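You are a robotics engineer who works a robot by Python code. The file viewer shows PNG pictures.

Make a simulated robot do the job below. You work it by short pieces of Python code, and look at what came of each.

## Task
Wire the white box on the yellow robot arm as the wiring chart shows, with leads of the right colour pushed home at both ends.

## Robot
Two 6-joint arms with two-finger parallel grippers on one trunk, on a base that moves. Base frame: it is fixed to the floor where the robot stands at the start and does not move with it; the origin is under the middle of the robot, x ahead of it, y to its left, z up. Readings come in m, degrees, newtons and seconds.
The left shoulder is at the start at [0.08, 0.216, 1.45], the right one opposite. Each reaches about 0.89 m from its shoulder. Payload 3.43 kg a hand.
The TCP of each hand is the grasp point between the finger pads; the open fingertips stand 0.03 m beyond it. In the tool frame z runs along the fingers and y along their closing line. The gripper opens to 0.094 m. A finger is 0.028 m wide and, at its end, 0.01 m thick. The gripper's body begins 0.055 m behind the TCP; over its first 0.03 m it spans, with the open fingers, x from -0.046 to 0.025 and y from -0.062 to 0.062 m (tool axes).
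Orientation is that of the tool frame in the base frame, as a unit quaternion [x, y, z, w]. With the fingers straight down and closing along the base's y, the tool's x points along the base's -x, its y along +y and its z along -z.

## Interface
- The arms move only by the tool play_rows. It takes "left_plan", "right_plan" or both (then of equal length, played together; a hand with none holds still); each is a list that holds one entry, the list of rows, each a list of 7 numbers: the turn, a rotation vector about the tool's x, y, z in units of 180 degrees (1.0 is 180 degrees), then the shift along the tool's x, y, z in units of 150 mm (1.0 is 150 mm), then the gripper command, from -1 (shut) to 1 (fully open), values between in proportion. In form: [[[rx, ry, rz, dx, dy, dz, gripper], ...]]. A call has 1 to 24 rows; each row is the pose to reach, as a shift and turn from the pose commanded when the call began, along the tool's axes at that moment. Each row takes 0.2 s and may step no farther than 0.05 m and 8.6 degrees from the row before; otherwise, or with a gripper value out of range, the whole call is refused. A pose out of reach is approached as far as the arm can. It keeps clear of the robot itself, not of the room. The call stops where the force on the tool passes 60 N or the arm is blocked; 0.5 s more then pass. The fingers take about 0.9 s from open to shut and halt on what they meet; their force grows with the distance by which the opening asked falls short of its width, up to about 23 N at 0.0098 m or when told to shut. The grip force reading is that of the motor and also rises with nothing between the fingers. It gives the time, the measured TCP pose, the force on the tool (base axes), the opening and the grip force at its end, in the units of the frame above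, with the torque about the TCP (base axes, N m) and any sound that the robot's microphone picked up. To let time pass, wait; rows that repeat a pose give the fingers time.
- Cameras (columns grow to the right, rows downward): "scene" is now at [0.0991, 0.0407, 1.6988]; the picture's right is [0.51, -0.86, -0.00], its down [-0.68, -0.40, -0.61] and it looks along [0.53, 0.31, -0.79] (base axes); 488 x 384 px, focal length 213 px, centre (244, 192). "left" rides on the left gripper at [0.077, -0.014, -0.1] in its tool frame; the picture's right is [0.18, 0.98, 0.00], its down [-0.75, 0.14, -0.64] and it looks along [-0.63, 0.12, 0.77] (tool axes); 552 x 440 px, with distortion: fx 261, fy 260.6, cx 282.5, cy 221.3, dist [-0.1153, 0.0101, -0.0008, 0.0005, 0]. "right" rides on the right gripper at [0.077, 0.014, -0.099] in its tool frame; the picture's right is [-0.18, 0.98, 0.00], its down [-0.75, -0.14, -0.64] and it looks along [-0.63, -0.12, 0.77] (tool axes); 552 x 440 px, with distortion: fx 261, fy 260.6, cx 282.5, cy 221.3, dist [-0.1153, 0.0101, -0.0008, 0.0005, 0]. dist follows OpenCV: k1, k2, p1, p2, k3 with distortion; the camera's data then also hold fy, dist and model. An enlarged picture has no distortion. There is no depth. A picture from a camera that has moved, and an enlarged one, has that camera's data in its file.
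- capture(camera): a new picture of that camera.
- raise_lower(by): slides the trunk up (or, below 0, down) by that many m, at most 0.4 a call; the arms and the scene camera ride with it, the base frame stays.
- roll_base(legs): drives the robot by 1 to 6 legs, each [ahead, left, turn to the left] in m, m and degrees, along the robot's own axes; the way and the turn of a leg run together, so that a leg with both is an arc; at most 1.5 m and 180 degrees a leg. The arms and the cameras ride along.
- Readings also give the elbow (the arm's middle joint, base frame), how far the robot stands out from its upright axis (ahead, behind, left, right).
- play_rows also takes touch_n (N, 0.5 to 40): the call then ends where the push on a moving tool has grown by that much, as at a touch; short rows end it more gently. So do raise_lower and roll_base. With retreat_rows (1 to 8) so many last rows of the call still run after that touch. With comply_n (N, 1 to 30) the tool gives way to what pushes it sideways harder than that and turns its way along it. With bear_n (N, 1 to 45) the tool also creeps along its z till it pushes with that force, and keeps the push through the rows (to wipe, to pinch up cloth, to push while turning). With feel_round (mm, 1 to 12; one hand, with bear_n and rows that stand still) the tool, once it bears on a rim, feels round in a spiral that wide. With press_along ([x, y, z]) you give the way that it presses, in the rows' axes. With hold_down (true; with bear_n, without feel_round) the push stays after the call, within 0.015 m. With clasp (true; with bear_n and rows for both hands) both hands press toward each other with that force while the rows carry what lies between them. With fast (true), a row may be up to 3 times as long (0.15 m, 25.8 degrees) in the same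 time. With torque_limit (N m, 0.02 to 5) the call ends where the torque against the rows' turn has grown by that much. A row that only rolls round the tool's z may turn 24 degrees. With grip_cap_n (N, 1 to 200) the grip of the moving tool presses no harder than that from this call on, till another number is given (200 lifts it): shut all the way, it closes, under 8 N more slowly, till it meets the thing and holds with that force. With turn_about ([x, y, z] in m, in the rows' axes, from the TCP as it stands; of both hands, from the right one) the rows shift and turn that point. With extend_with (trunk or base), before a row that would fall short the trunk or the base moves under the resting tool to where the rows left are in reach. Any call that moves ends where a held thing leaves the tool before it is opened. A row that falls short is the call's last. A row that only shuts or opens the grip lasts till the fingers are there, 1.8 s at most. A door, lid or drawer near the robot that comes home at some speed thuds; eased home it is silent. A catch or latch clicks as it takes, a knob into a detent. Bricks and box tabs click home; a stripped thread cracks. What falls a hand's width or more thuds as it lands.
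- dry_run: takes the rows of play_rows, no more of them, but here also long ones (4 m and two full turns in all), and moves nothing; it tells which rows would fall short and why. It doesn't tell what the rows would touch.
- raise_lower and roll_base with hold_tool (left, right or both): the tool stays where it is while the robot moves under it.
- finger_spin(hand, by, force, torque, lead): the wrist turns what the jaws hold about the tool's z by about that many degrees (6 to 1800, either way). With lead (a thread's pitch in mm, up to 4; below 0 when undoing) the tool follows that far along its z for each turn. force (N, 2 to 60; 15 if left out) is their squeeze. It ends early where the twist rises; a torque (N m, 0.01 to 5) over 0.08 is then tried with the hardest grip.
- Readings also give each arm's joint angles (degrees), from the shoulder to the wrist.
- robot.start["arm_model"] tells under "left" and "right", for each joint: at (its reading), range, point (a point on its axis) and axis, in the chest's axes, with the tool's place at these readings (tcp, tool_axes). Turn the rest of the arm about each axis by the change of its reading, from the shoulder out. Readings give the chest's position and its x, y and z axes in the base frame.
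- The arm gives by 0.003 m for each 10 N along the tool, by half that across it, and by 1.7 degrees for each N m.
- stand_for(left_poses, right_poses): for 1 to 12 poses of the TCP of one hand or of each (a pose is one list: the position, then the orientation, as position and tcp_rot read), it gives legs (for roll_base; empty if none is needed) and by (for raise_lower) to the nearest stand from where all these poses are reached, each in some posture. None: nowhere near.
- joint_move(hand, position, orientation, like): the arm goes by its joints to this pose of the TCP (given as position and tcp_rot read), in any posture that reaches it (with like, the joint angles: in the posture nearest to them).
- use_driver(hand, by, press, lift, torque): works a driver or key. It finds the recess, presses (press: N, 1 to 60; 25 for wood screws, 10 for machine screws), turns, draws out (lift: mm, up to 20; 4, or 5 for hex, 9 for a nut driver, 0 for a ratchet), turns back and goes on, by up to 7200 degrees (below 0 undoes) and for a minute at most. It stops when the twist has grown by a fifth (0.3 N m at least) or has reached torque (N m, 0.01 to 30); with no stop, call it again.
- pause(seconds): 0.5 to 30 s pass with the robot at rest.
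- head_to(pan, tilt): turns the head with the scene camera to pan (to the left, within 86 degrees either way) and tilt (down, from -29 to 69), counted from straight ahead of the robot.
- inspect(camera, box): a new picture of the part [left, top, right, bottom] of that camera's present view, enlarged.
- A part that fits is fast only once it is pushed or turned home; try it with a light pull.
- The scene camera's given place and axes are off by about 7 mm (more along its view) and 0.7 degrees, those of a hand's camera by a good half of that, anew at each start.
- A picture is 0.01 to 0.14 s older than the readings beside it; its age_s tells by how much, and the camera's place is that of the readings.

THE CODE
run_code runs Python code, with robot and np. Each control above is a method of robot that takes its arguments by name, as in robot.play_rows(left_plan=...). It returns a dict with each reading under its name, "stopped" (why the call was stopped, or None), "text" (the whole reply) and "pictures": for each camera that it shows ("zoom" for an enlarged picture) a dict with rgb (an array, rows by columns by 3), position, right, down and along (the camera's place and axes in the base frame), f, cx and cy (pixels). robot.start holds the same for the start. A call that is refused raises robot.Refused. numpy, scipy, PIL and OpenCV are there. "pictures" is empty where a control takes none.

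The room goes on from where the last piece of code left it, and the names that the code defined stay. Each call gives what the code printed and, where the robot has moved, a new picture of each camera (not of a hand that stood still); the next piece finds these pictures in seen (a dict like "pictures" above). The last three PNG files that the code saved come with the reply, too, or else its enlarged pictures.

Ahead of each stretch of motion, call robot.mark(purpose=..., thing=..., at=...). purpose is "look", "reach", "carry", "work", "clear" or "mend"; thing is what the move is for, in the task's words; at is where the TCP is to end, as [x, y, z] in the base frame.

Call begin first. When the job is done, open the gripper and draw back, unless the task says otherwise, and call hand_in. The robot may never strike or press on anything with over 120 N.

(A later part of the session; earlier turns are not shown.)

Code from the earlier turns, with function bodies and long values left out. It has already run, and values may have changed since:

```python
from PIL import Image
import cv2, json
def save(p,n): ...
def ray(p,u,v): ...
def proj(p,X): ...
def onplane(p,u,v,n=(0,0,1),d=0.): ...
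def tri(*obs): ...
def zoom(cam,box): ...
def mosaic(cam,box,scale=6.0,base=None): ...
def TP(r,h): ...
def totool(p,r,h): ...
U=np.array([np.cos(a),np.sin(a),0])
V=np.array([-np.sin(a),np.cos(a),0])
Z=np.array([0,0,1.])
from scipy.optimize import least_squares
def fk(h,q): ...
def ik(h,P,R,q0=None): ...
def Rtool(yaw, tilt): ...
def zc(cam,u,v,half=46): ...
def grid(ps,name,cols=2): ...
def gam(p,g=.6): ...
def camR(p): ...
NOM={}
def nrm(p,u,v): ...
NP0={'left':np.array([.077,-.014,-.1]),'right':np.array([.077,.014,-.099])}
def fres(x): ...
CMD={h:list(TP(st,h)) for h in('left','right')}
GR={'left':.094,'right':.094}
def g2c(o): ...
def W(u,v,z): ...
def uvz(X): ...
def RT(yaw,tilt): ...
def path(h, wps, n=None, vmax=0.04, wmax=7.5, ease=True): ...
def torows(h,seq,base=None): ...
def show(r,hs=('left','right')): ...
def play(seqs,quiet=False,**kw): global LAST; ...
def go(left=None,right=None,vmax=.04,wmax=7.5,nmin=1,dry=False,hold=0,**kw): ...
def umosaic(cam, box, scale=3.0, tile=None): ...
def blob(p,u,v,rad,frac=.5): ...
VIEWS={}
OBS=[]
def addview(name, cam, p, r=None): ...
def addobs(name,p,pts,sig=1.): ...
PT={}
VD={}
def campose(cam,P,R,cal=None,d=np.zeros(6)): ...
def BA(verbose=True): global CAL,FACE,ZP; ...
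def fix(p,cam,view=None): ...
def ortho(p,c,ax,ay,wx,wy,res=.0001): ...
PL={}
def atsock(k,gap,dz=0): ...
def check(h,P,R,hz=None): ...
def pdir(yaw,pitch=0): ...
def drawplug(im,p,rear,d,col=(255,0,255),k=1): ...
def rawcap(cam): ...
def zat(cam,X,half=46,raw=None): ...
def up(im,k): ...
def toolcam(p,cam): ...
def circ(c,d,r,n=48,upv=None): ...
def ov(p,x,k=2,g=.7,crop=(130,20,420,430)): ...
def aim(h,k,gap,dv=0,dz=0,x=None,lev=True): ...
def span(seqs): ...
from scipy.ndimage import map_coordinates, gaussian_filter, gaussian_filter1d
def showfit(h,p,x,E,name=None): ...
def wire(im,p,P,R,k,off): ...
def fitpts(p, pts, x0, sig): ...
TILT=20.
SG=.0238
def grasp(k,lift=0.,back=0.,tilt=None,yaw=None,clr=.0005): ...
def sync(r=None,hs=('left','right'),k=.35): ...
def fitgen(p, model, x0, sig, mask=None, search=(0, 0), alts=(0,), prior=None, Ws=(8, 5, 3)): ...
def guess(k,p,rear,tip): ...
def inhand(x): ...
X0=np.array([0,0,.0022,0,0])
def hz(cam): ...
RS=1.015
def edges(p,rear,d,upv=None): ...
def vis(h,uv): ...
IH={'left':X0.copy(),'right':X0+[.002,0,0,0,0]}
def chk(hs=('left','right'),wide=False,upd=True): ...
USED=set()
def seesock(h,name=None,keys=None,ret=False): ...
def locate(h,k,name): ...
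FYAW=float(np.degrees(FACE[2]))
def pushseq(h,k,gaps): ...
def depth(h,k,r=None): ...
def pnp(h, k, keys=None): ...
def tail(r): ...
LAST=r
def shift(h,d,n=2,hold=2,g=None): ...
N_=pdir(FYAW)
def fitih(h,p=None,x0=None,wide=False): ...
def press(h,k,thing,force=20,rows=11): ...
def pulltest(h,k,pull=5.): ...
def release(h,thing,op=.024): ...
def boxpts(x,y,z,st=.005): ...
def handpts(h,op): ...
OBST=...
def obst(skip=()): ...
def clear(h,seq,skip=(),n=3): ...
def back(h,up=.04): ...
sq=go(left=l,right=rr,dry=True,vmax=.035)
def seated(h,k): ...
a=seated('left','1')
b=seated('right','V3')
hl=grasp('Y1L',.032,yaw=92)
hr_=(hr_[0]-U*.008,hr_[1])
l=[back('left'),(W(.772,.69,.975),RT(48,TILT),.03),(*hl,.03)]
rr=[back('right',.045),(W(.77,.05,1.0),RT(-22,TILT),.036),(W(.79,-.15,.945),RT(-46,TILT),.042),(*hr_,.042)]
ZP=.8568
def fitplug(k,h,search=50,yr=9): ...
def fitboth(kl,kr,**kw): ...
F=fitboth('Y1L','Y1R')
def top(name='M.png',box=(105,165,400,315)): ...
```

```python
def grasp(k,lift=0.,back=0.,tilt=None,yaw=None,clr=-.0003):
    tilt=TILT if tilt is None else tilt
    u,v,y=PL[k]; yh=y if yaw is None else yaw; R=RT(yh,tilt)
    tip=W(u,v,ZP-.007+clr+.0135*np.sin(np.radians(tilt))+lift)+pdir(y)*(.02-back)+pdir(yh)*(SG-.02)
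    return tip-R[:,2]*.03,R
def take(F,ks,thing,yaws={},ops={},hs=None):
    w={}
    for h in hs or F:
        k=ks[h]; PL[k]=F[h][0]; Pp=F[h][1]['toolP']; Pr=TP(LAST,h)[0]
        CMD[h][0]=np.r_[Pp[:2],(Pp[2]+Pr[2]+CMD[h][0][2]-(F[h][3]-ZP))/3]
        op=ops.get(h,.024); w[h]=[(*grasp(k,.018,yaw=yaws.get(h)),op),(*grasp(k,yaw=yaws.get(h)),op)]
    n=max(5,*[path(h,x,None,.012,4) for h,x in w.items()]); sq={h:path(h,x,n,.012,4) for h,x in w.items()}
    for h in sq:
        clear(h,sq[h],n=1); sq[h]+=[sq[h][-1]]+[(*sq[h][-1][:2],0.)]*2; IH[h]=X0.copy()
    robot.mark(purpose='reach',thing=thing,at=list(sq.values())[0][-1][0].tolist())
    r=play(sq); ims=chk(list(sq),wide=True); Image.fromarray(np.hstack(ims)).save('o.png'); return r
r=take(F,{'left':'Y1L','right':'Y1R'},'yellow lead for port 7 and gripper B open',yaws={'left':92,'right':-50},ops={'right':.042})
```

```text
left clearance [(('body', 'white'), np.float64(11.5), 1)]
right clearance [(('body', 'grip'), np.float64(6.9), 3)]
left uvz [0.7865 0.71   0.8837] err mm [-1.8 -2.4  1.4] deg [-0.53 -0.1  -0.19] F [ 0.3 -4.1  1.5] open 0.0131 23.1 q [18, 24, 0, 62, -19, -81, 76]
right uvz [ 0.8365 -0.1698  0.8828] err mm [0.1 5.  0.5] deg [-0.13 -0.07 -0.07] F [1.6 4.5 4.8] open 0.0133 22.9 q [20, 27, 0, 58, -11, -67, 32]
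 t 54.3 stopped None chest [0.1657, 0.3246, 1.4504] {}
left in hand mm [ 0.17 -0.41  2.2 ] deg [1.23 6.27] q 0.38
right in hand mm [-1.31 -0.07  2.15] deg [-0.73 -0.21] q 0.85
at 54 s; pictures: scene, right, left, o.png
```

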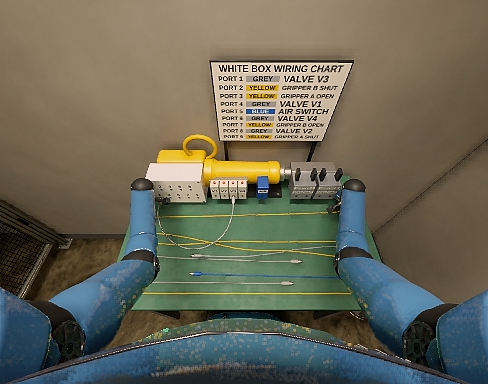

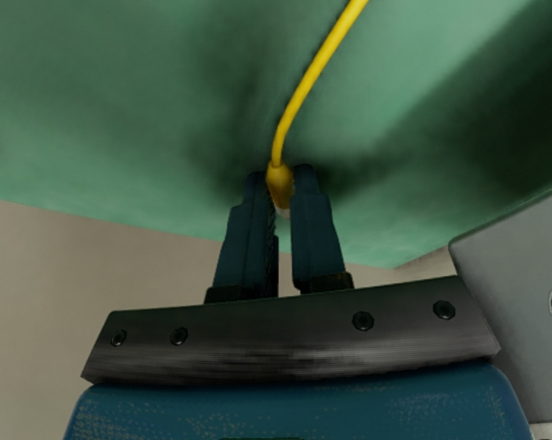

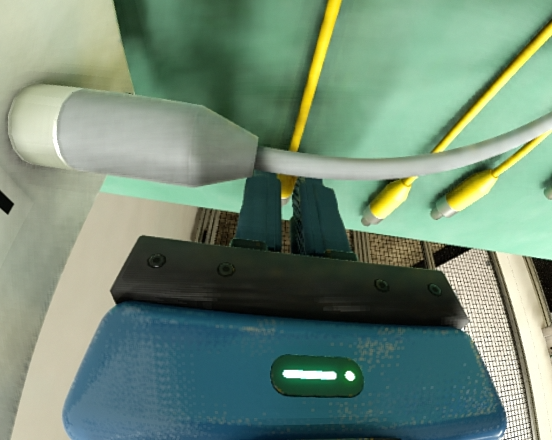

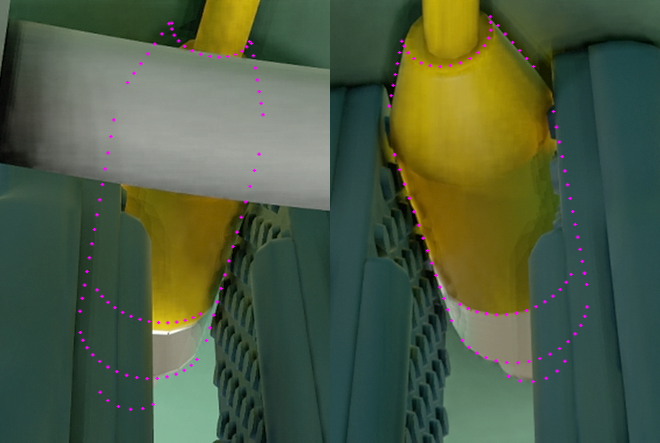

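```python
IH['left']=X0+[.0005,0,0,0,0]
def byrear(h,u,v,z,yaw,tilt=None):
    R=RT(yaw,TILT if tilt is None else tilt); return (W(u,v,z)-R@inhand(IH[h])[0],R,0.)
def rearof(h,pose=None):
    P,R=(pose or CMD[h])[:2]; return uvz(P+R@inhand(IH[h])[0])
print(rearof('left'),rearof('right'),np.linalg.norm(rearof('left')-rearof('right')))
l=[byrear('left',.781,.690,.89,91),byrear('left',.72,.692,.925,90),byrear('left',.585,.690,.937,86)]
rr=[byrear('right',.815,-.152,.89,-55),byrear('right',.745,-.157,.925,-74),byrear('right',.585,-.157,.937,-84)]
sq=go(left=l,right=rr,vmax=.02,wmax=4,dry=True); print(span(sq)); clear('left',sq['left']); clear('right',sq['right'])
```

```text
[0.7887 0.6993 0.8563] [ 0.827  -0.1633  0.8563] 0.8634328924280754
17 rows; every row is in reach
[0.857 0.846 0.843 0.844 0.846 0.848 0.849 0.849 0.849 0.849 0.849 0.849 0.848 0.848 0.848 0.847 0.847]
left clearance [(('body', 'white'), np.float64(13.4), 1), (('cam', 'white'), np.float64(18.1), 1), (('wrist', 'white'), np.float64(18.5), 1)]
right clearance [(('body', 'grip'), np.float64(5.8), 2), (('wrist', 'grip'), np.float64(10.9), 1), (('body', 'jaws'), np.float64(14.2), 2)]
at 54 s; pictures: scene
```

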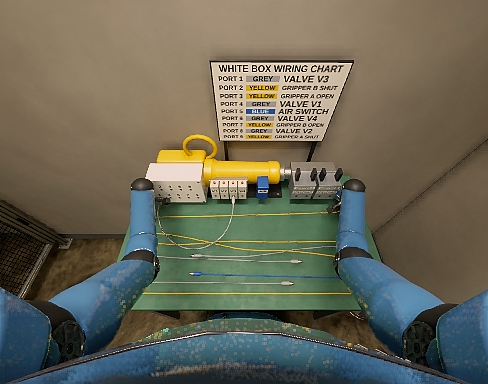

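```python
l=[byrear('left',.779,.685,.885,91),byrear('left',.72,.689,.925,90),byrear('left',.585,.688,.937,86)]
rr=[byrear('right',.805,-.158,.885,-53),byrear('right',.74,-.159,.925,-73),byrear('right',.585,-.159,.937,-84)]
sq=go(left=l,right=rr,vmax=.02,wmax=4,dry=True); print(span(sq)); clear('right',sq['right'])
robot.mark(purpose='carry',thing='yellow lead to port 7 and gripper B open',at=aim('left','7',.014)[0].tolist())
r=go(left=l,right=rr,vmax=.02,wmax=4); ims=chk(wide=True); Image.fromarray(np.hstack(ims)).save('o.png'); MT=top()
```

```text
17 rows; every row is in reach
[0.857 0.847 0.843 0.844 0.846 0.847 0.848 0.848 0.848 0.848 0.848 0.848 0.848 0.848 0.847 0.847 0.847]
right clearance [(('body', 'grip'), np.float64(9.6), 1), (('wrist', 'grip'), np.float64(14.7), 1), (('body', 'jaws'), np.float64(21.8), 1)]
left uvz [0.5845 0.7003 0.962 ] err mm [-1.5 -0.7 -1. ] deg [ 0.23 -0.28  0.16] F [-0.7 -0.4  0.4] open 0.0131 23.2 q [28, -8, 0, 117, -17, -98, 54]
right uvz [ 0.5852 -0.1722  0.9623] err mm [-1.2  1.6 -0.7] deg [-0.1  -0.21  0.28] F [-0.2  1.   0.1] open 0.0133 23.3 q [32, -7, 0, 116, -16, -96, 49]
 t 58.1 stopped None chest [0.166, 0.3241, 1.4504] {}
left in hand mm [ 2.45 -0.1   2.17] deg [-0.26  0.96] q 0.87
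right in hand mm [-1.11 -0.14  2.19] deg [-0.96 -1.12] q 0.75
at 59 s; pictures: scene, right, left, o.png, M.png
```

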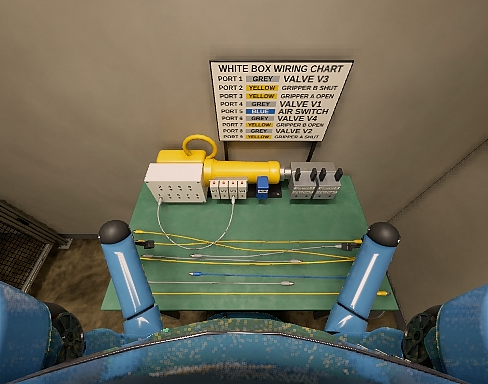

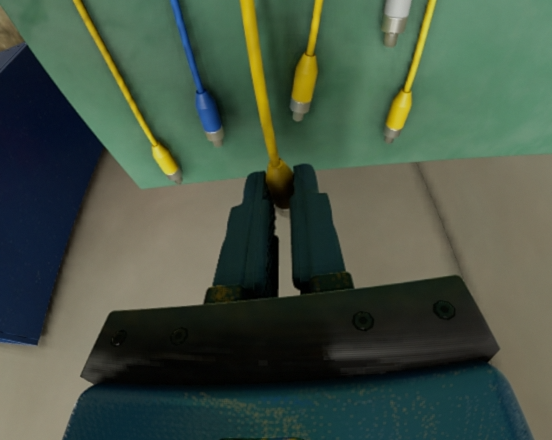

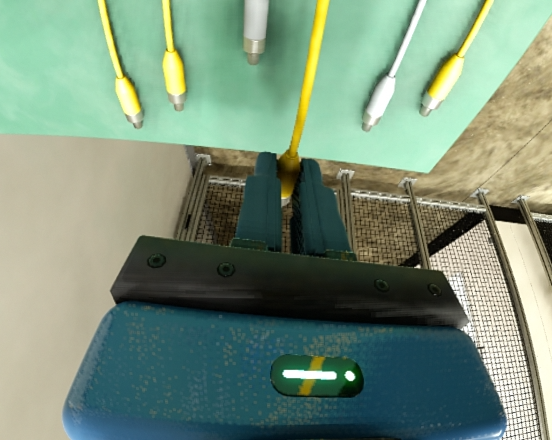

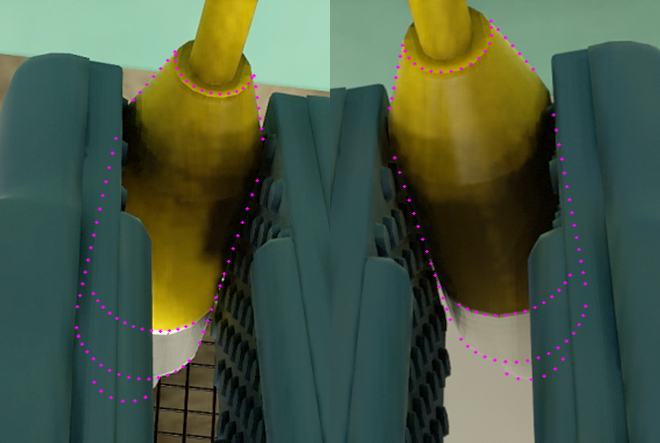

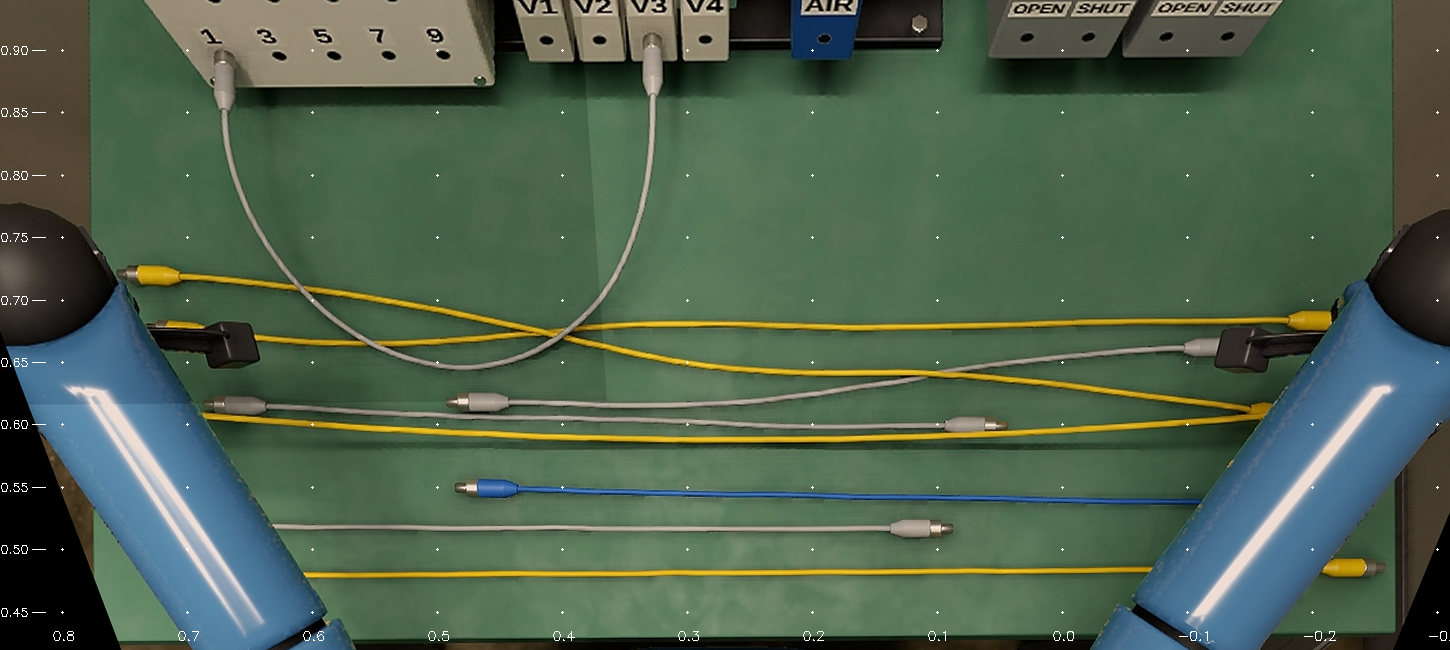

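```python
def hover(h,k,gap=.012): return (*aim(h,k,gap),0.)
def pre(h,k,sg,dz=.025,du=.014):
    q=rearof(h,hover(h,k)); return byrear(h,q[0]-du,q[1]+sg*.003,q[2]+dz,sg*3)
def measure(kl,kr):
    ims=chk(); out={}
    for h,k in(('left',kl),('right',kr)):
        USED.add(k); out[h]=pnp(h,k); USED.discard(k)
    Image.fromarray(np.hstack(ims)).save('o.png'); return out
l=[byrear('left',.65,.655,.975,62),byrear('left',.735,.575,.975,25),pre('left','7',1),hover('left','7')]
rr=[byrear('right',.65,-.135,.975,-62),byrear('right',.735,-.085,.975,-25),pre('right','BO',-1),hover('right','BO')]
sq=go(left=l,right=rr,vmax=.022,wmax=5.5,dry=True); print(span(sq)); clear('left',sq['left']); clear('right',sq['right'])
r=go(left=l,right=rr,vmax=.022,wmax=5.5)
if not r['stopped']: PV=measure('7','BO')
```

```text
18 rows; every row is in reach
[0.843 0.831 0.817 0.802 0.787 0.77  0.752 0.733 0.714 0.693 0.673 0.652 0.628 0.604 0.581 0.567 0.564 0.563]
left clearance [(('block', 'white'), np.float64(24.7), 18), (('finger', 'white'), np.float64(26.9), 18), (('body', 'white'), np.float64(43.9), 18)]
right clearance [(('finger', 'grip'), np.float64(23.1), 18), (('block', 'grip'), np.float64(32.1), 18), (('block', 'jaws'), np.float64(34.8), 18)]
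left uvz [0.7963 0.5152 0.9507] err mm [-1.6 -1.5  0.1] deg [-0.19 -0.07  0.09] F [-0.   0.3  0.4] open 0.0131 22.5 q [3, 9, 0, 96, 1, -86, -3]
right uvz [ 0.8044 -0.0437  0.9642] err mm [ 0.3  2.8 -1. ] deg [ 0.21 -0.3   0.11] F [-0.1  0.2 -0.9] open 0.0133 22.8 q [14, 12, 0, 94, 6, -85, -15]
 t 62.6 stopped None chest [0.1645, 0.324, 1.4486] {}
left in hand mm [ 2.38 -0.05  2.2 ] deg [0.14 0.13] q 0.87
right in hand mm [-1.18 -0.12  2.31] deg [-1.13 -1.13] q 0.85
  L13 3 off v,z mm [-0.1   0.29] r 4.36 inl 1.0 
  L13 9 off v,z mm [0.43 0.35] r 4.37 inl 1.0 
  L13 V1 off v,z mm [0.7  0.44] r 4.36 inl 1.0 
  L13 V2 off v,z mm [0.84 0.48] r 4.35 inl 1.0 
left 7 tip - socket mm [-13.17  -0.78   0.11] yaw 0.44 pitch -0.78 view-cmd [-1.9 -0.9  0.5]
  R14 AO off v,z mm [-1.24  0.64] r 4.4 inl 1.0 
  R14 AS off v,z mm [-1.35  0.73] r 4.4 inl 1.0 
right BO tip - socket mm [-11.26   2.11  -1.79] yaw -0.29 pitch 0.32 view-cmd [-0.1  2.3 -2.1]
at 63 s; pictures: scene, right, left, o.png
```

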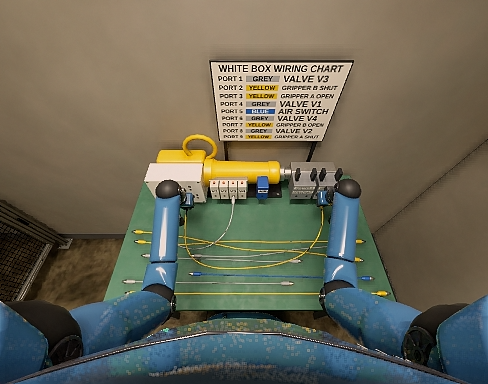

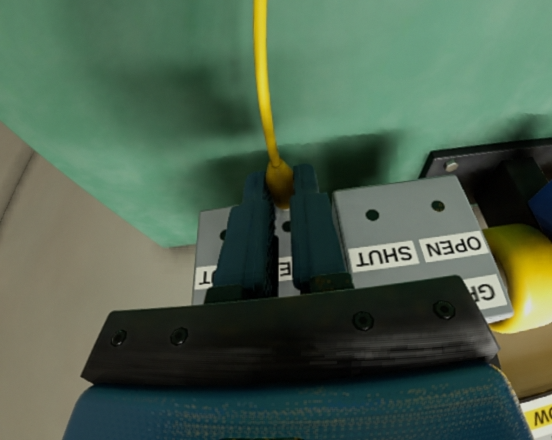

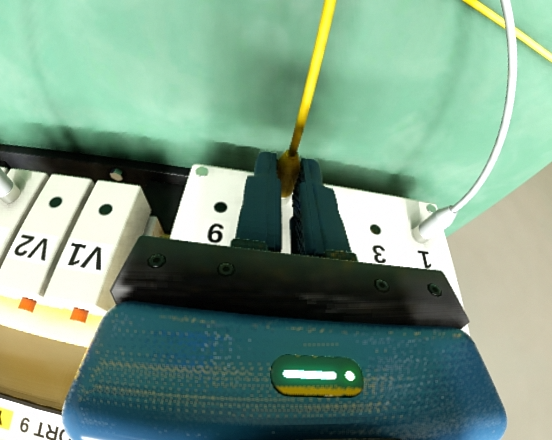

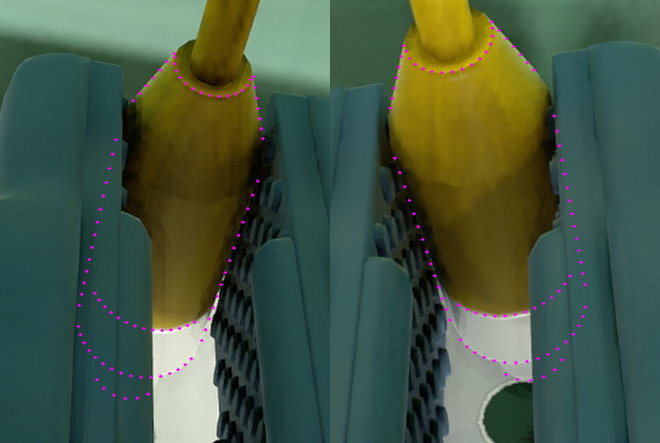

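```python
def target(h,k,pv,z=None):
    # fit the visible part of the aimed-at socket between the fingers
    z=z or hz(h); P,R=pv; q=dict(z); q['position']=P+R@z['position']
    for a in('right','down','along'): q[a]=R@z[a]
    res=.0001; im=ortho(q,PT[k],-V,-Z,.011,.011,res); lg=np.log(cv2.GaussianBlur(im.astype(np.float32).max(2),(0,0),1.5)+8)
    an=np.linspace(0,2*np.pi,72,endpoint=False); c=np.array([110.,110.]); rs=np.arange(30,58,.5)
    for it in range(2):
        X=PT[k]-V*((c[0]+np.cos(an)*44)*res-.011)[:,None]-Z*((c[1]+np.sin(an)*44)*res-.011)[:,None]; uv=proj(q,X)
        x2=(uv[:,0]-130)*2; ok=vis(h,uv+[(-4 if h=='left' else 4),0])&((x2<360) if h=='left' else (x2>215))&(uv[:,1]<438)
        pr=map_coordinates(lg,[c[1]+np.sin(an)[:,None]*rs,c[0]+np.cos(an)[:,None]*rs],order=1); gd=np.gradient(pr,axis=1); ok&=gd.max(1)>.05
        E=(c+np.c_[np.cos(an),np.sin(an)]*rs[gd.argmax(1)][:,None])[ok]
        if len(E)<8: print(h,k,'target not seen'); return None,im
        s=least_squares(lambda x:np.r_[np.linalg.norm(E-x,axis=1)-43.9,(x-110)/10],c,loss='cauchy'); c=s.x; rs=np.arange(39,49,.5)
    off=np.array([-(c[0]*res-.011),-(c[1]*res-.011)]); print(h,k,'target arc: n',len(E),'off v,z mm',(off*1000).round(2))
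    im=im.copy(); cv2.circle(im,(110,110),44,(255,0,255),1,cv2.LINE_AA); return off,im
def plugin(h,k,pv,thing):
    CMD[h]=list(pv); r=press(h,k,thing)
    if r.get('heard') and 'snap' in r['heard'] and depth(h,k)[0]>7.:
        F,d=pulltest(h,k)
        if F>2.5 and d>7.: release(h,thing); return True
    print('NOT DONE'); return False
tl=target('left','7',PV['left']); tr=target('right','BO',PV['right']); Image.fromarray(up(np.hstack([tl[1],tr[1]]),2)).save('s.png')
ok=plugin('left','7',PV['left'],'yellow lead in port 7')
USED.add('BO'); pv=pnp('right','BO'); USED.discard('BO'); tr=target('right','BO',pv)
```

```text
left 7 target not seen
right BO target arc: n 24 off v,z mm [-0.38  0.1 ]
left uvz [0.8202 0.5169 0.9516] err mm [0. 0. 0.] deg [0. 0. 0.] F [-17.4   0.4  -0.3] open 0.0132 22.7 q [3, 14, 0, 89, 1, -85, -3]
 t 65.9 stopped None chest [0.1612, 0.3216, 1.4501] {'heard': 'snap'}
 moment [-0.1, 0.37, 0.13] depth [10.7  0.1  0.3]
left uvz [0.8203 0.5164 0.9498] err mm [12.  -0.5 -1.8] deg [ 0.11 -1.64 -0.41] F [ 2.1  1.3 -0.3] open 0.0131 23.0 q [3, 13, 0, 91, 1, -83, -3]
 t 67.0 stopped None chest [0.1664, 0.3248, 1.4502] {}
 moment [0.04, -0.03, 0.05] depth [11.7 -0.7 -0.3]
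NOT DONE
  R15 AO off v,z mm [ 0.9  -1.62] r 4.45 inl 1.0 
  R15 AS off v,z mm [ 0.34 -1.54] r 4.44 inl 0.96 
right BO tip - socket mm [-10.67   2.09  -1.5 ] yaw -0.46 pitch 0.18 view-cmd [ 0.6  2.3 -1.7]
right BO target arc: n 27 off v,z mm [-0.42 -0.04]
at 67 s; pictures: scene, left, s.png
```

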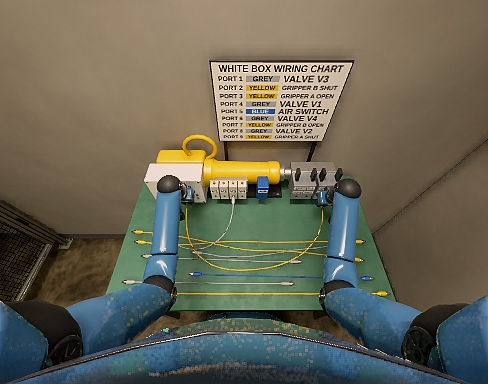

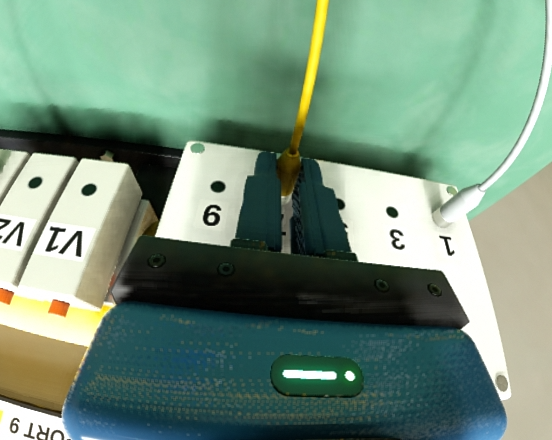

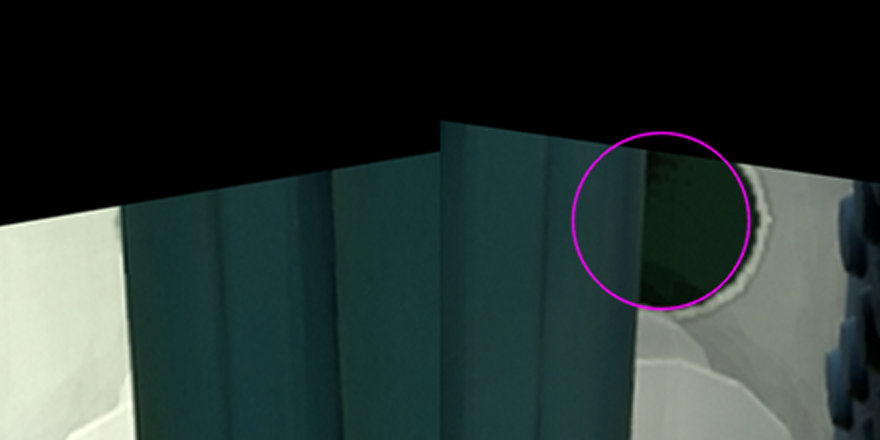

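```python
def pulltest(h,k,pull=5.):
    F=-np.array(LAST[h+'_force'])@N_
    r=play({h:shift(h,-N_*(F+pull)/(1650 if h=='left' else 1850),3,2)}); d=depth(h,k); print(' moment',r[h+'_moment'],'depth',d); return np.array(r[h+'_force'])@N_,d[0]
r=play({'left':shift('left',-N_*.002,1,2)}); print(depth('left','7'))
if r['left_force']@N_>3.5:
    release('left','yellow plug in port 7'); a=seated('left','7')
    pv=(pv[0]-V*tr[0][0]-Z*tr[0][1],pv[1])
    ok=plugin('right','BO',pv,'yellow lead in gripper B open')
    if ok: b=seated('right','BO'); Image.fromarray(np.hstack([*a,*b])).save('o.png')
```

```text
left uvz [0.8202 0.5165 0.9499] err mm [13.8 -0.3 -1.7] deg [ 0.06 -1.89 -0.29] F [ 7.5  0.9 -2.4] open 0.0131 23.3 q [4, 12, 0, 91, 1, -83, -4]
 t 67.7 stopped None chest [0.1674, 0.3247, 1.4499] {}
[11.6 -0.5 -0.1]
left uvz [0.8193 0.5166 0.9502] err mm [ 9.9 -0.2 -1.4] deg [-0.09 -1.28 -0.33] F [ 0.7  0.5 -0.1] open 0.0239 0.1 q [3, 13, 0, 91, 1, -84, -3]
 t 68.8 stopped None chest [0.166, 0.323, 1.4505] {}
  L16 3 off v,z mm [ 0.55 -0.12] r 4.4 inl 1.0 
  L16 9 off v,z mm [ 0.17 -0.14] r 4.41 inl 1.0 
  L16 V1 off v,z mm [-0.15  0.  ] r 4.39 inl 1.0 
  L16 V2 off v,z mm [-0.29 -0.02] r 4.39 inl 1.0 
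left 7 nut face vs panel mm [ 0.85 -0.03 -0.11] [-0.5  0.6] q 0.9
right uvz [ 0.8277 -0.0463  0.9657] err mm [0. 0. 0.] deg [0. 0. 0.] F [-18.8  -2.3  -0.1] open 0.0133 22.8 q [14, 17, 0, 88, 5, -86, -15]
 t 72.0 stopped None chest [0.1618, 0.3218, 1.4504] {'heard': 'snap'}
 moment [-0.12, 0.41, -0.1] depth [11.6  0.  -0.4]
right uvz [ 0.8249 -0.0461  0.9657] err mm [10.   0.3  0. ] deg [-0.15 -1.27  0.12] F [ 4.7 -2.9 -1.2] open 0.0133 23.1 q [14, 15, 0, 90, 5, -85, -15]
 t 73.1 stopped None chest [0.1665, 0.3232, 1.4499] {}
 moment [-0.05, -0.05, -0.13] depth [9.3 0.3 0.4]
right uvz [ 0.8253 -0.0464  0.9661] err mm [7.5 0.  0.4] deg [ 0.33 -1.21  0.08] F [-0.1 -0.3 -0.3] open 0.0244 0.0 q [14, 16, 0, 89, 6, -85, -15]
 t 74.2 stopped None chest [0.1644, 0.3238, 1.4499] {}
  R17 AO off v,z mm [0.06 0.15] r 4.4 inl 1.0 
  R17 AS off v,z mm [-0.08  0.23] r 4.39 inl 0.98 
right BO nut face vs panel mm [-0.05 -0.16  0.32] [ 0.5 -0. ] q 0.87
at 74 s; pictures: scene, right, left, o.png
```

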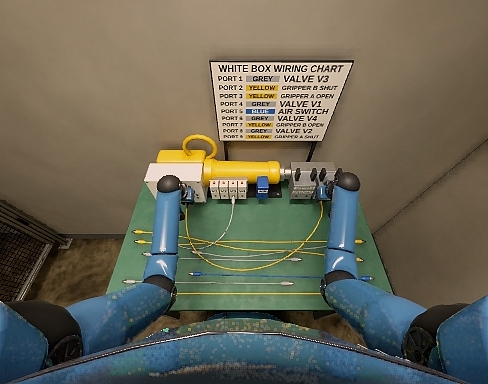

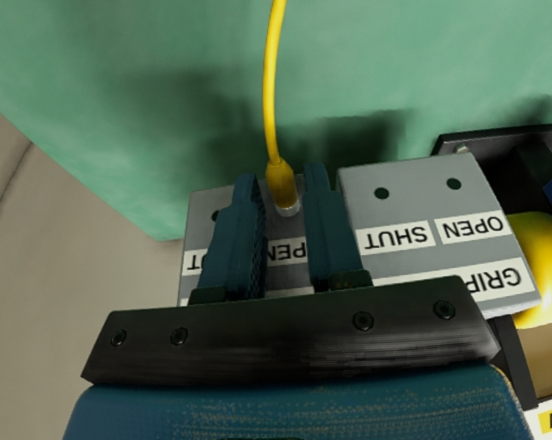

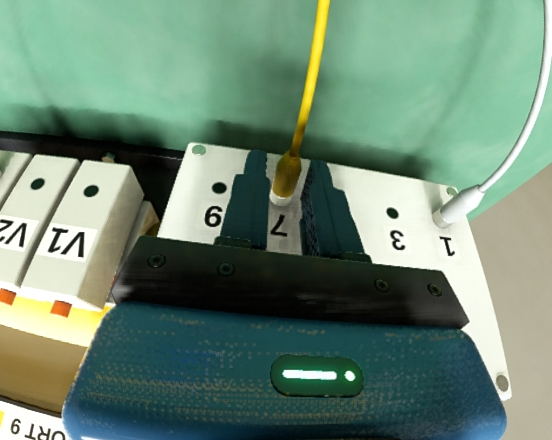

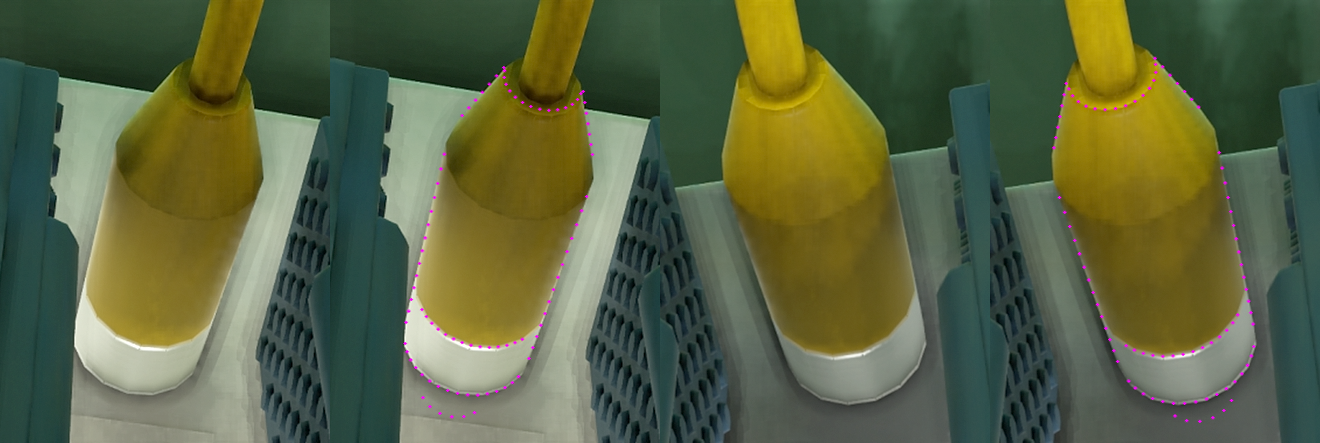

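```python
def reach(kl,kr,thing,lift=.032,op=.028,yaws={},dry=False,zmid=.975,lifts={}):
    w={}
    for h,k in(('left',kl),('right',kr)):
        if not k: continue
        y=yaws.get(h,PL[k][2]); hv=grasp(k,lifts.get(h,lift),yaw=y); b=back(h,.045); a=uvz(b[0]); c=uvz(hv[0]); m=(a+c)/2
        w[h]=[b,(W(min(m[0],.765),m[1],max(zmid,a[2]-.02)),RT(y*.55,TILT),op),(*hv,op)]
    sq=go(**w,vmax=.035,dry=True)
    for h in sq: clear(h,sq[h][1:])
    if dry: return
    robot.mark(purpose='reach',thing=thing,at=w[list(w)[0]][-1][0].tolist())
    r=go(**w,vmax=.035); sync(hs=list(w)); return r
PL['Y3L']=[.718,.706,86.]; PL['Y3R']=[.612,-.147,-97.]
r=reach('Y3L','Y3R','yellow lead for port 9 and gripper A shut')
F=fitboth('Y3L','Y3R'); MT=top()
```

```text
17 rows; every row is in reach
left clearance [(('finger', 'cable1'), np.float64(1.5), 11), (('finger', 'white'), np.float64(23.2), 1), (('block', 'white'), np.float64(25.7), 1)]
right clearance [(('finger', 'grip'), np.float64(23.0), 1), (('finger', 'cableBO'), np.float64(31.7), 5), (('finger', 'plugBO'), np.float64(33.4), 1)]
left uvz [0.7184 0.7204 0.9152] err mm [-0.5  0.9  0.9] deg [ 0.09 -0.05 -0.05] F [0.7 0.4 0. ] open 0.0275 0.1 q [22, 12, 0, 86, -18, -89, 63]
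right uvz [ 0.6121 -0.1609  0.9149] err mm [ 1.8 -0.4  0.6] deg [ 0.01 -0.06  0.08] F [ 0.3  0.9 -0.7] open 0.0288 0.1 q [26, -3, 0, 103, -19, -93, 68]
 t 78.0 stopped None chest [0.1642, 0.3238, 1.4499] {}
Y3L fit [0.7161 0.7046 0.8568] 87.9 -0.03 q 0.96 moved mm [-1.9 -1.4] cam-vs-cmd [-0.   2.1  1.4]
Y3R fit [ 0.6121 -0.1472  0.8565] -100.4 -0.1 q 0.99 moved mm [ 0.1 -0.2] cam-vs-cmd [ 1.5 -0.2 -0.5]
at 78 s; pictures: scene, right, left, o.png, M.png
```

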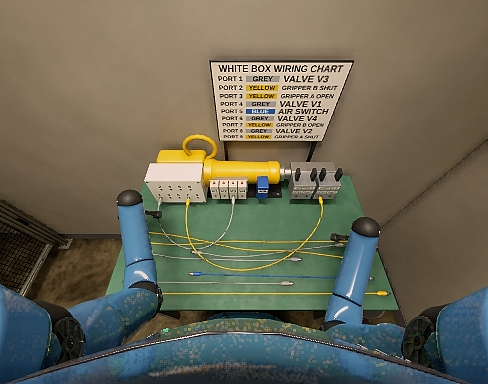

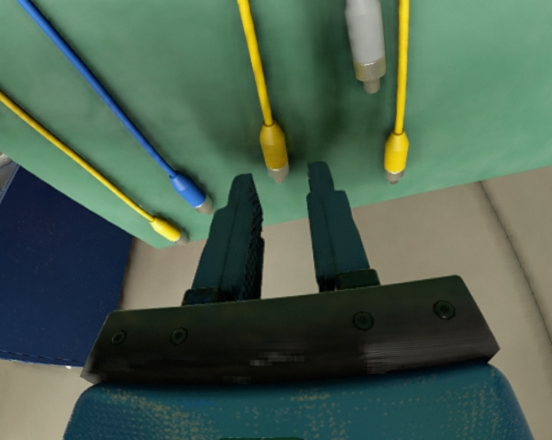

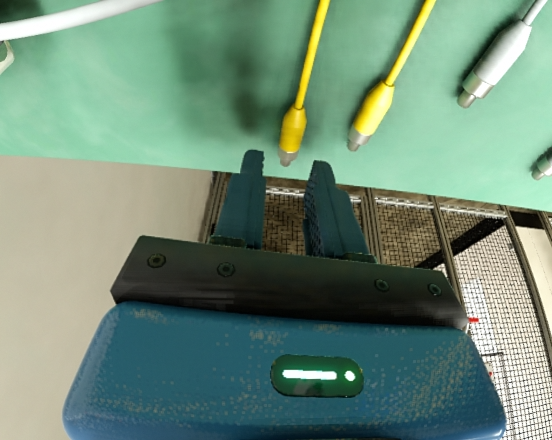

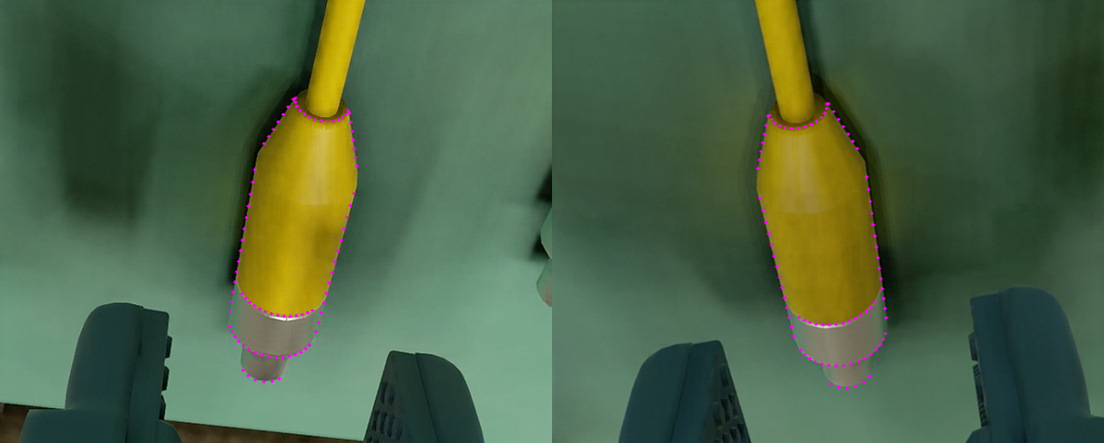

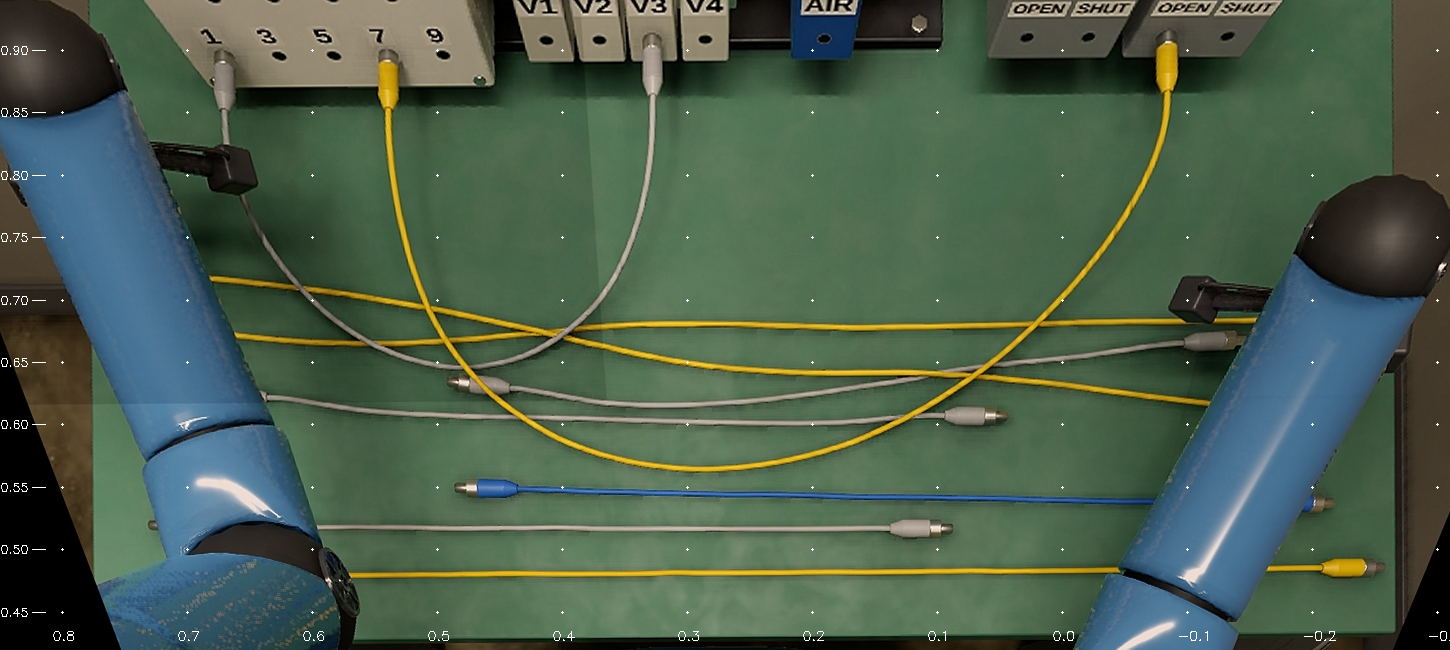

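```python
r=take(F,{'left':'Y3L','right':'Y3R'},'yellow lead for port 9 and gripper A shut')
print(rearof('left'),rearof('right'),np.linalg.norm(rearof('left')-rearof('right')))
```

```text
left clearance [(('body', 'cable1'), np.float64(30.1), 5)]
right clearance [(('cam', 'cableBO'), np.float64(96.6), 5)]
left uvz [0.7148 0.7161 0.8812] err mm [-1.8 -2.  -1.1] deg [-0.02  0.11  0.1 ] F [-0.   0.3  0. ] open 0.0135 22.8 q [21, 11, 0, 81, -19, -84, 67]
right uvz [ 0.6089 -0.1597  0.8822] err mm [-0.7  0.8 -0.1] deg [0.14 0.11 0.36] F [-0.6  2.4  2.5] open 0.0135 22.8 q [26, -2, 0, 97, -19, -89, 73]
 t 80.2 stopped None chest [0.1639, 0.3243, 1.4499] {}
left in hand mm [0.83 0.07 2.16] deg [0.19 0.28] q 0.8
right in hand mm [ 0.28 -0.17  2.15] deg [-0.1   0.18] q 0.82
[0.7161 0.7054 0.8562] [ 0.6119 -0.1474  0.8562] 0.8592130868879685
at 80 s; pictures: scene, right, left, o.png
```

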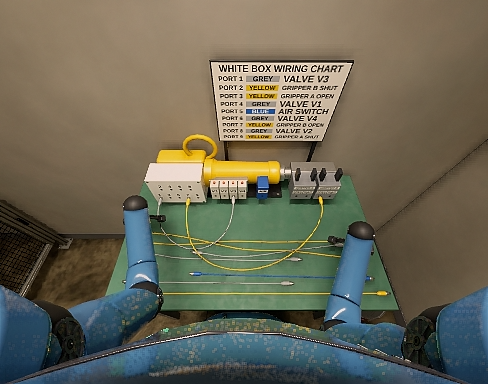

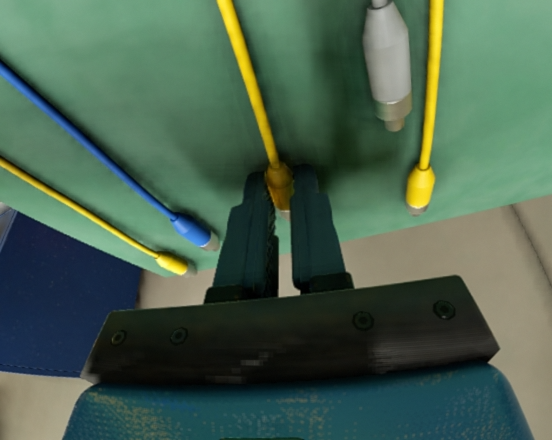

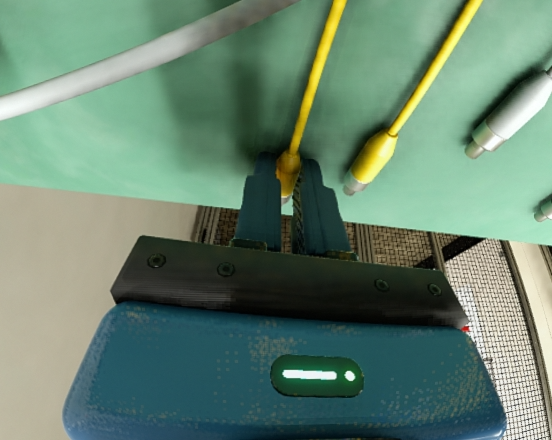

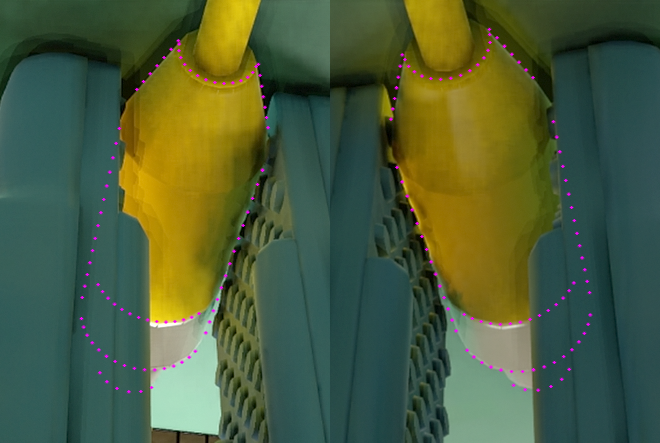

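```python
def safe(sq,lim=.008,skip0=0):
    ok=True
    for h,s in sq.items():
        O=obst(); best=(9,)
        for i,(P,R,g) in enumerate(s):
            if i<skip0: continue
            for part,X in handpts(h,g).items():
                Q=uvz(P+X@R.T)
                for k,b in O.items():
                    b=np.array(b); d=np.linalg.norm(np.maximum(0,np.maximum(b[:,0]-Q,Q-b[:,1])),axis=1).min()
                    if d<best[0]: best=(float(d),part,k,i+1)
        print(h,'least clearance',round(best[0]*1000,1),best[1:]); ok&=best[0]>=lim
    return ok
def run(left=None,right=None,lim=.008,skip0=0,spans=False,**kw):
    w={h:x for h,x in(('left',left),('right',right)) if x}; vm=kw.pop('vmax',.03); wm=kw.pop('wmax',7)
    n=max(path(h,x,None,vm,wm) for h,x in w.items()); sq={h:path(h,x,n,vm,wm) for h,x in w.items()}
    k=int(np.ceil(n/24)); t=robot.dry_run(**{h+'_plan':[torows(h,s[::-1][::k][::-1][:24])] for h,s in sq.items()})['text']; print(n,'rows;',t)
    if spans: print(span(sq))
    assert safe(sq,lim,skip0) and 'every row is in reach' in t,'path not safe'
    r=play(sq,**kw); assert not r['stopped'],r['stopped']
    return r
robot.mark(purpose='carry',thing='yellow lead to port 9 and gripper A shut',at=aim('left','9',.012)[0].tolist())
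l=[byrear('left',.703,.699,.895,86),byrear('left',.62,.695,.932,86),byrear('left',.508,.693,.94,86)]
rr=[byrear('right',.605,-.144,.895,-97),byrear('right',.57,-.151,.932,-92),byrear('right',.508,-.154,.94,-86)]
r=run(l,rr,vmax=.022,wmax=4,spans=True); ims=chk(); MT=top()
```

```text
13 rows; left hand would fall short: row 12, 13 (row 12: the arm would meet the robot's body; short by 0.009 m and 0.0 degrees; the last pose is in reach with the trunk moved by -0.1 m; with extend_with the robot looks for a place from which the rows are in reach)
right hand would fall short: row 12, 13 (row 12: the arm would meet the robot's body; short by 0.008 m and 1.0 degrees; the last pose is in reach with the trunk moved by -0.05 m; with extend_with the robot looks for a place from which the rows are in reach)
[0.856 0.851 0.847 0.845 0.844 0.845 0.846 0.847 0.847 0.847 0.847 0.847 0.847]
left least clearance 31.8 ('body', 'cable1', 1)
right least clearance 99.0 ('cam', 'cableBO', 1)
Traceback (most recent call last):
  File "code56", line 26, in <module>
    r=run(l,rr,vmax=.022,wmax=4,spans=True); ims=chk(); MT=top()
  File "code56", line 20, in run
    assert safe(sq,lim,skip0) and 'every row is in reach' in t,'path not safe'
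           ^^^^^^^^^^^^^^^^^^^^^^^^^^^^^^^^^^^^^^^^^^^^^^^^^^^
AssertionError: path not safe
at 80 s; pictures: scene
```

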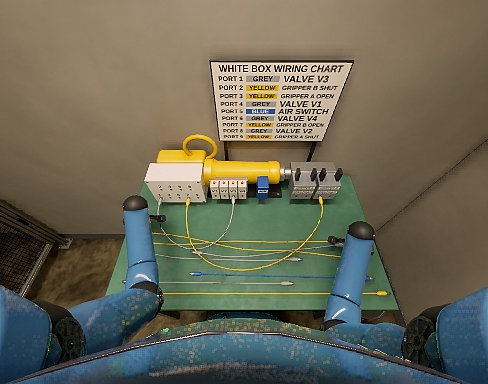

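```python
l=[byrear('left',.703,.699,.895,86),byrear('left',.625,.695,.932,86),byrear('left',.53,.692,.945,82)]
rr=[byrear('right',.605,-.144,.895,-97),byrear('right',.575,-.151,.932,-92),byrear('right',.53,-.152,.945,-82)]
r=run(l,rr,vmax=.022,wmax=4,spans=True); ims=chk(); MT=top()
```

```text
12 rows; every row is in reach
[0.856 0.851 0.847 0.845 0.845 0.846 0.847 0.846 0.845 0.845 0.844 0.844]
left least clearance 31.8 ('body', 'cable1', 1)
right least clearance 99.1 ('cam', 'cableBO', 1)
left uvz [0.5306 0.7024 0.9725] err mm [-1.1 -2.2  1.4] deg [ 0.37 -0.13  0.32] F [ 0.1 -0.2  0.3] open 0.0135 23.2 q [34, -16, 0, 126, -15, -96, 45]
right uvz [ 0.5318 -0.1645  0.9703] err mm [-0.1  0.6 -0.8] deg [ 0.   -0.25 -0.03] F [-0.2  0.  -0.2] open 0.0134 22.3 q [37, -14, 0, 124, -14, -95, 42]
 t 83.1 stopped None chest [0.1644, 0.3239, 1.4499] {}
left in hand mm [1.1  0.03 2.22] deg [ 0.17 -0.38] q 0.92
right in hand mm [ 0.16 -0.28  2.16] deg [-0.41 -0.25] q 0.69
at 84 s; pictures: scene, right, left, M.png
```

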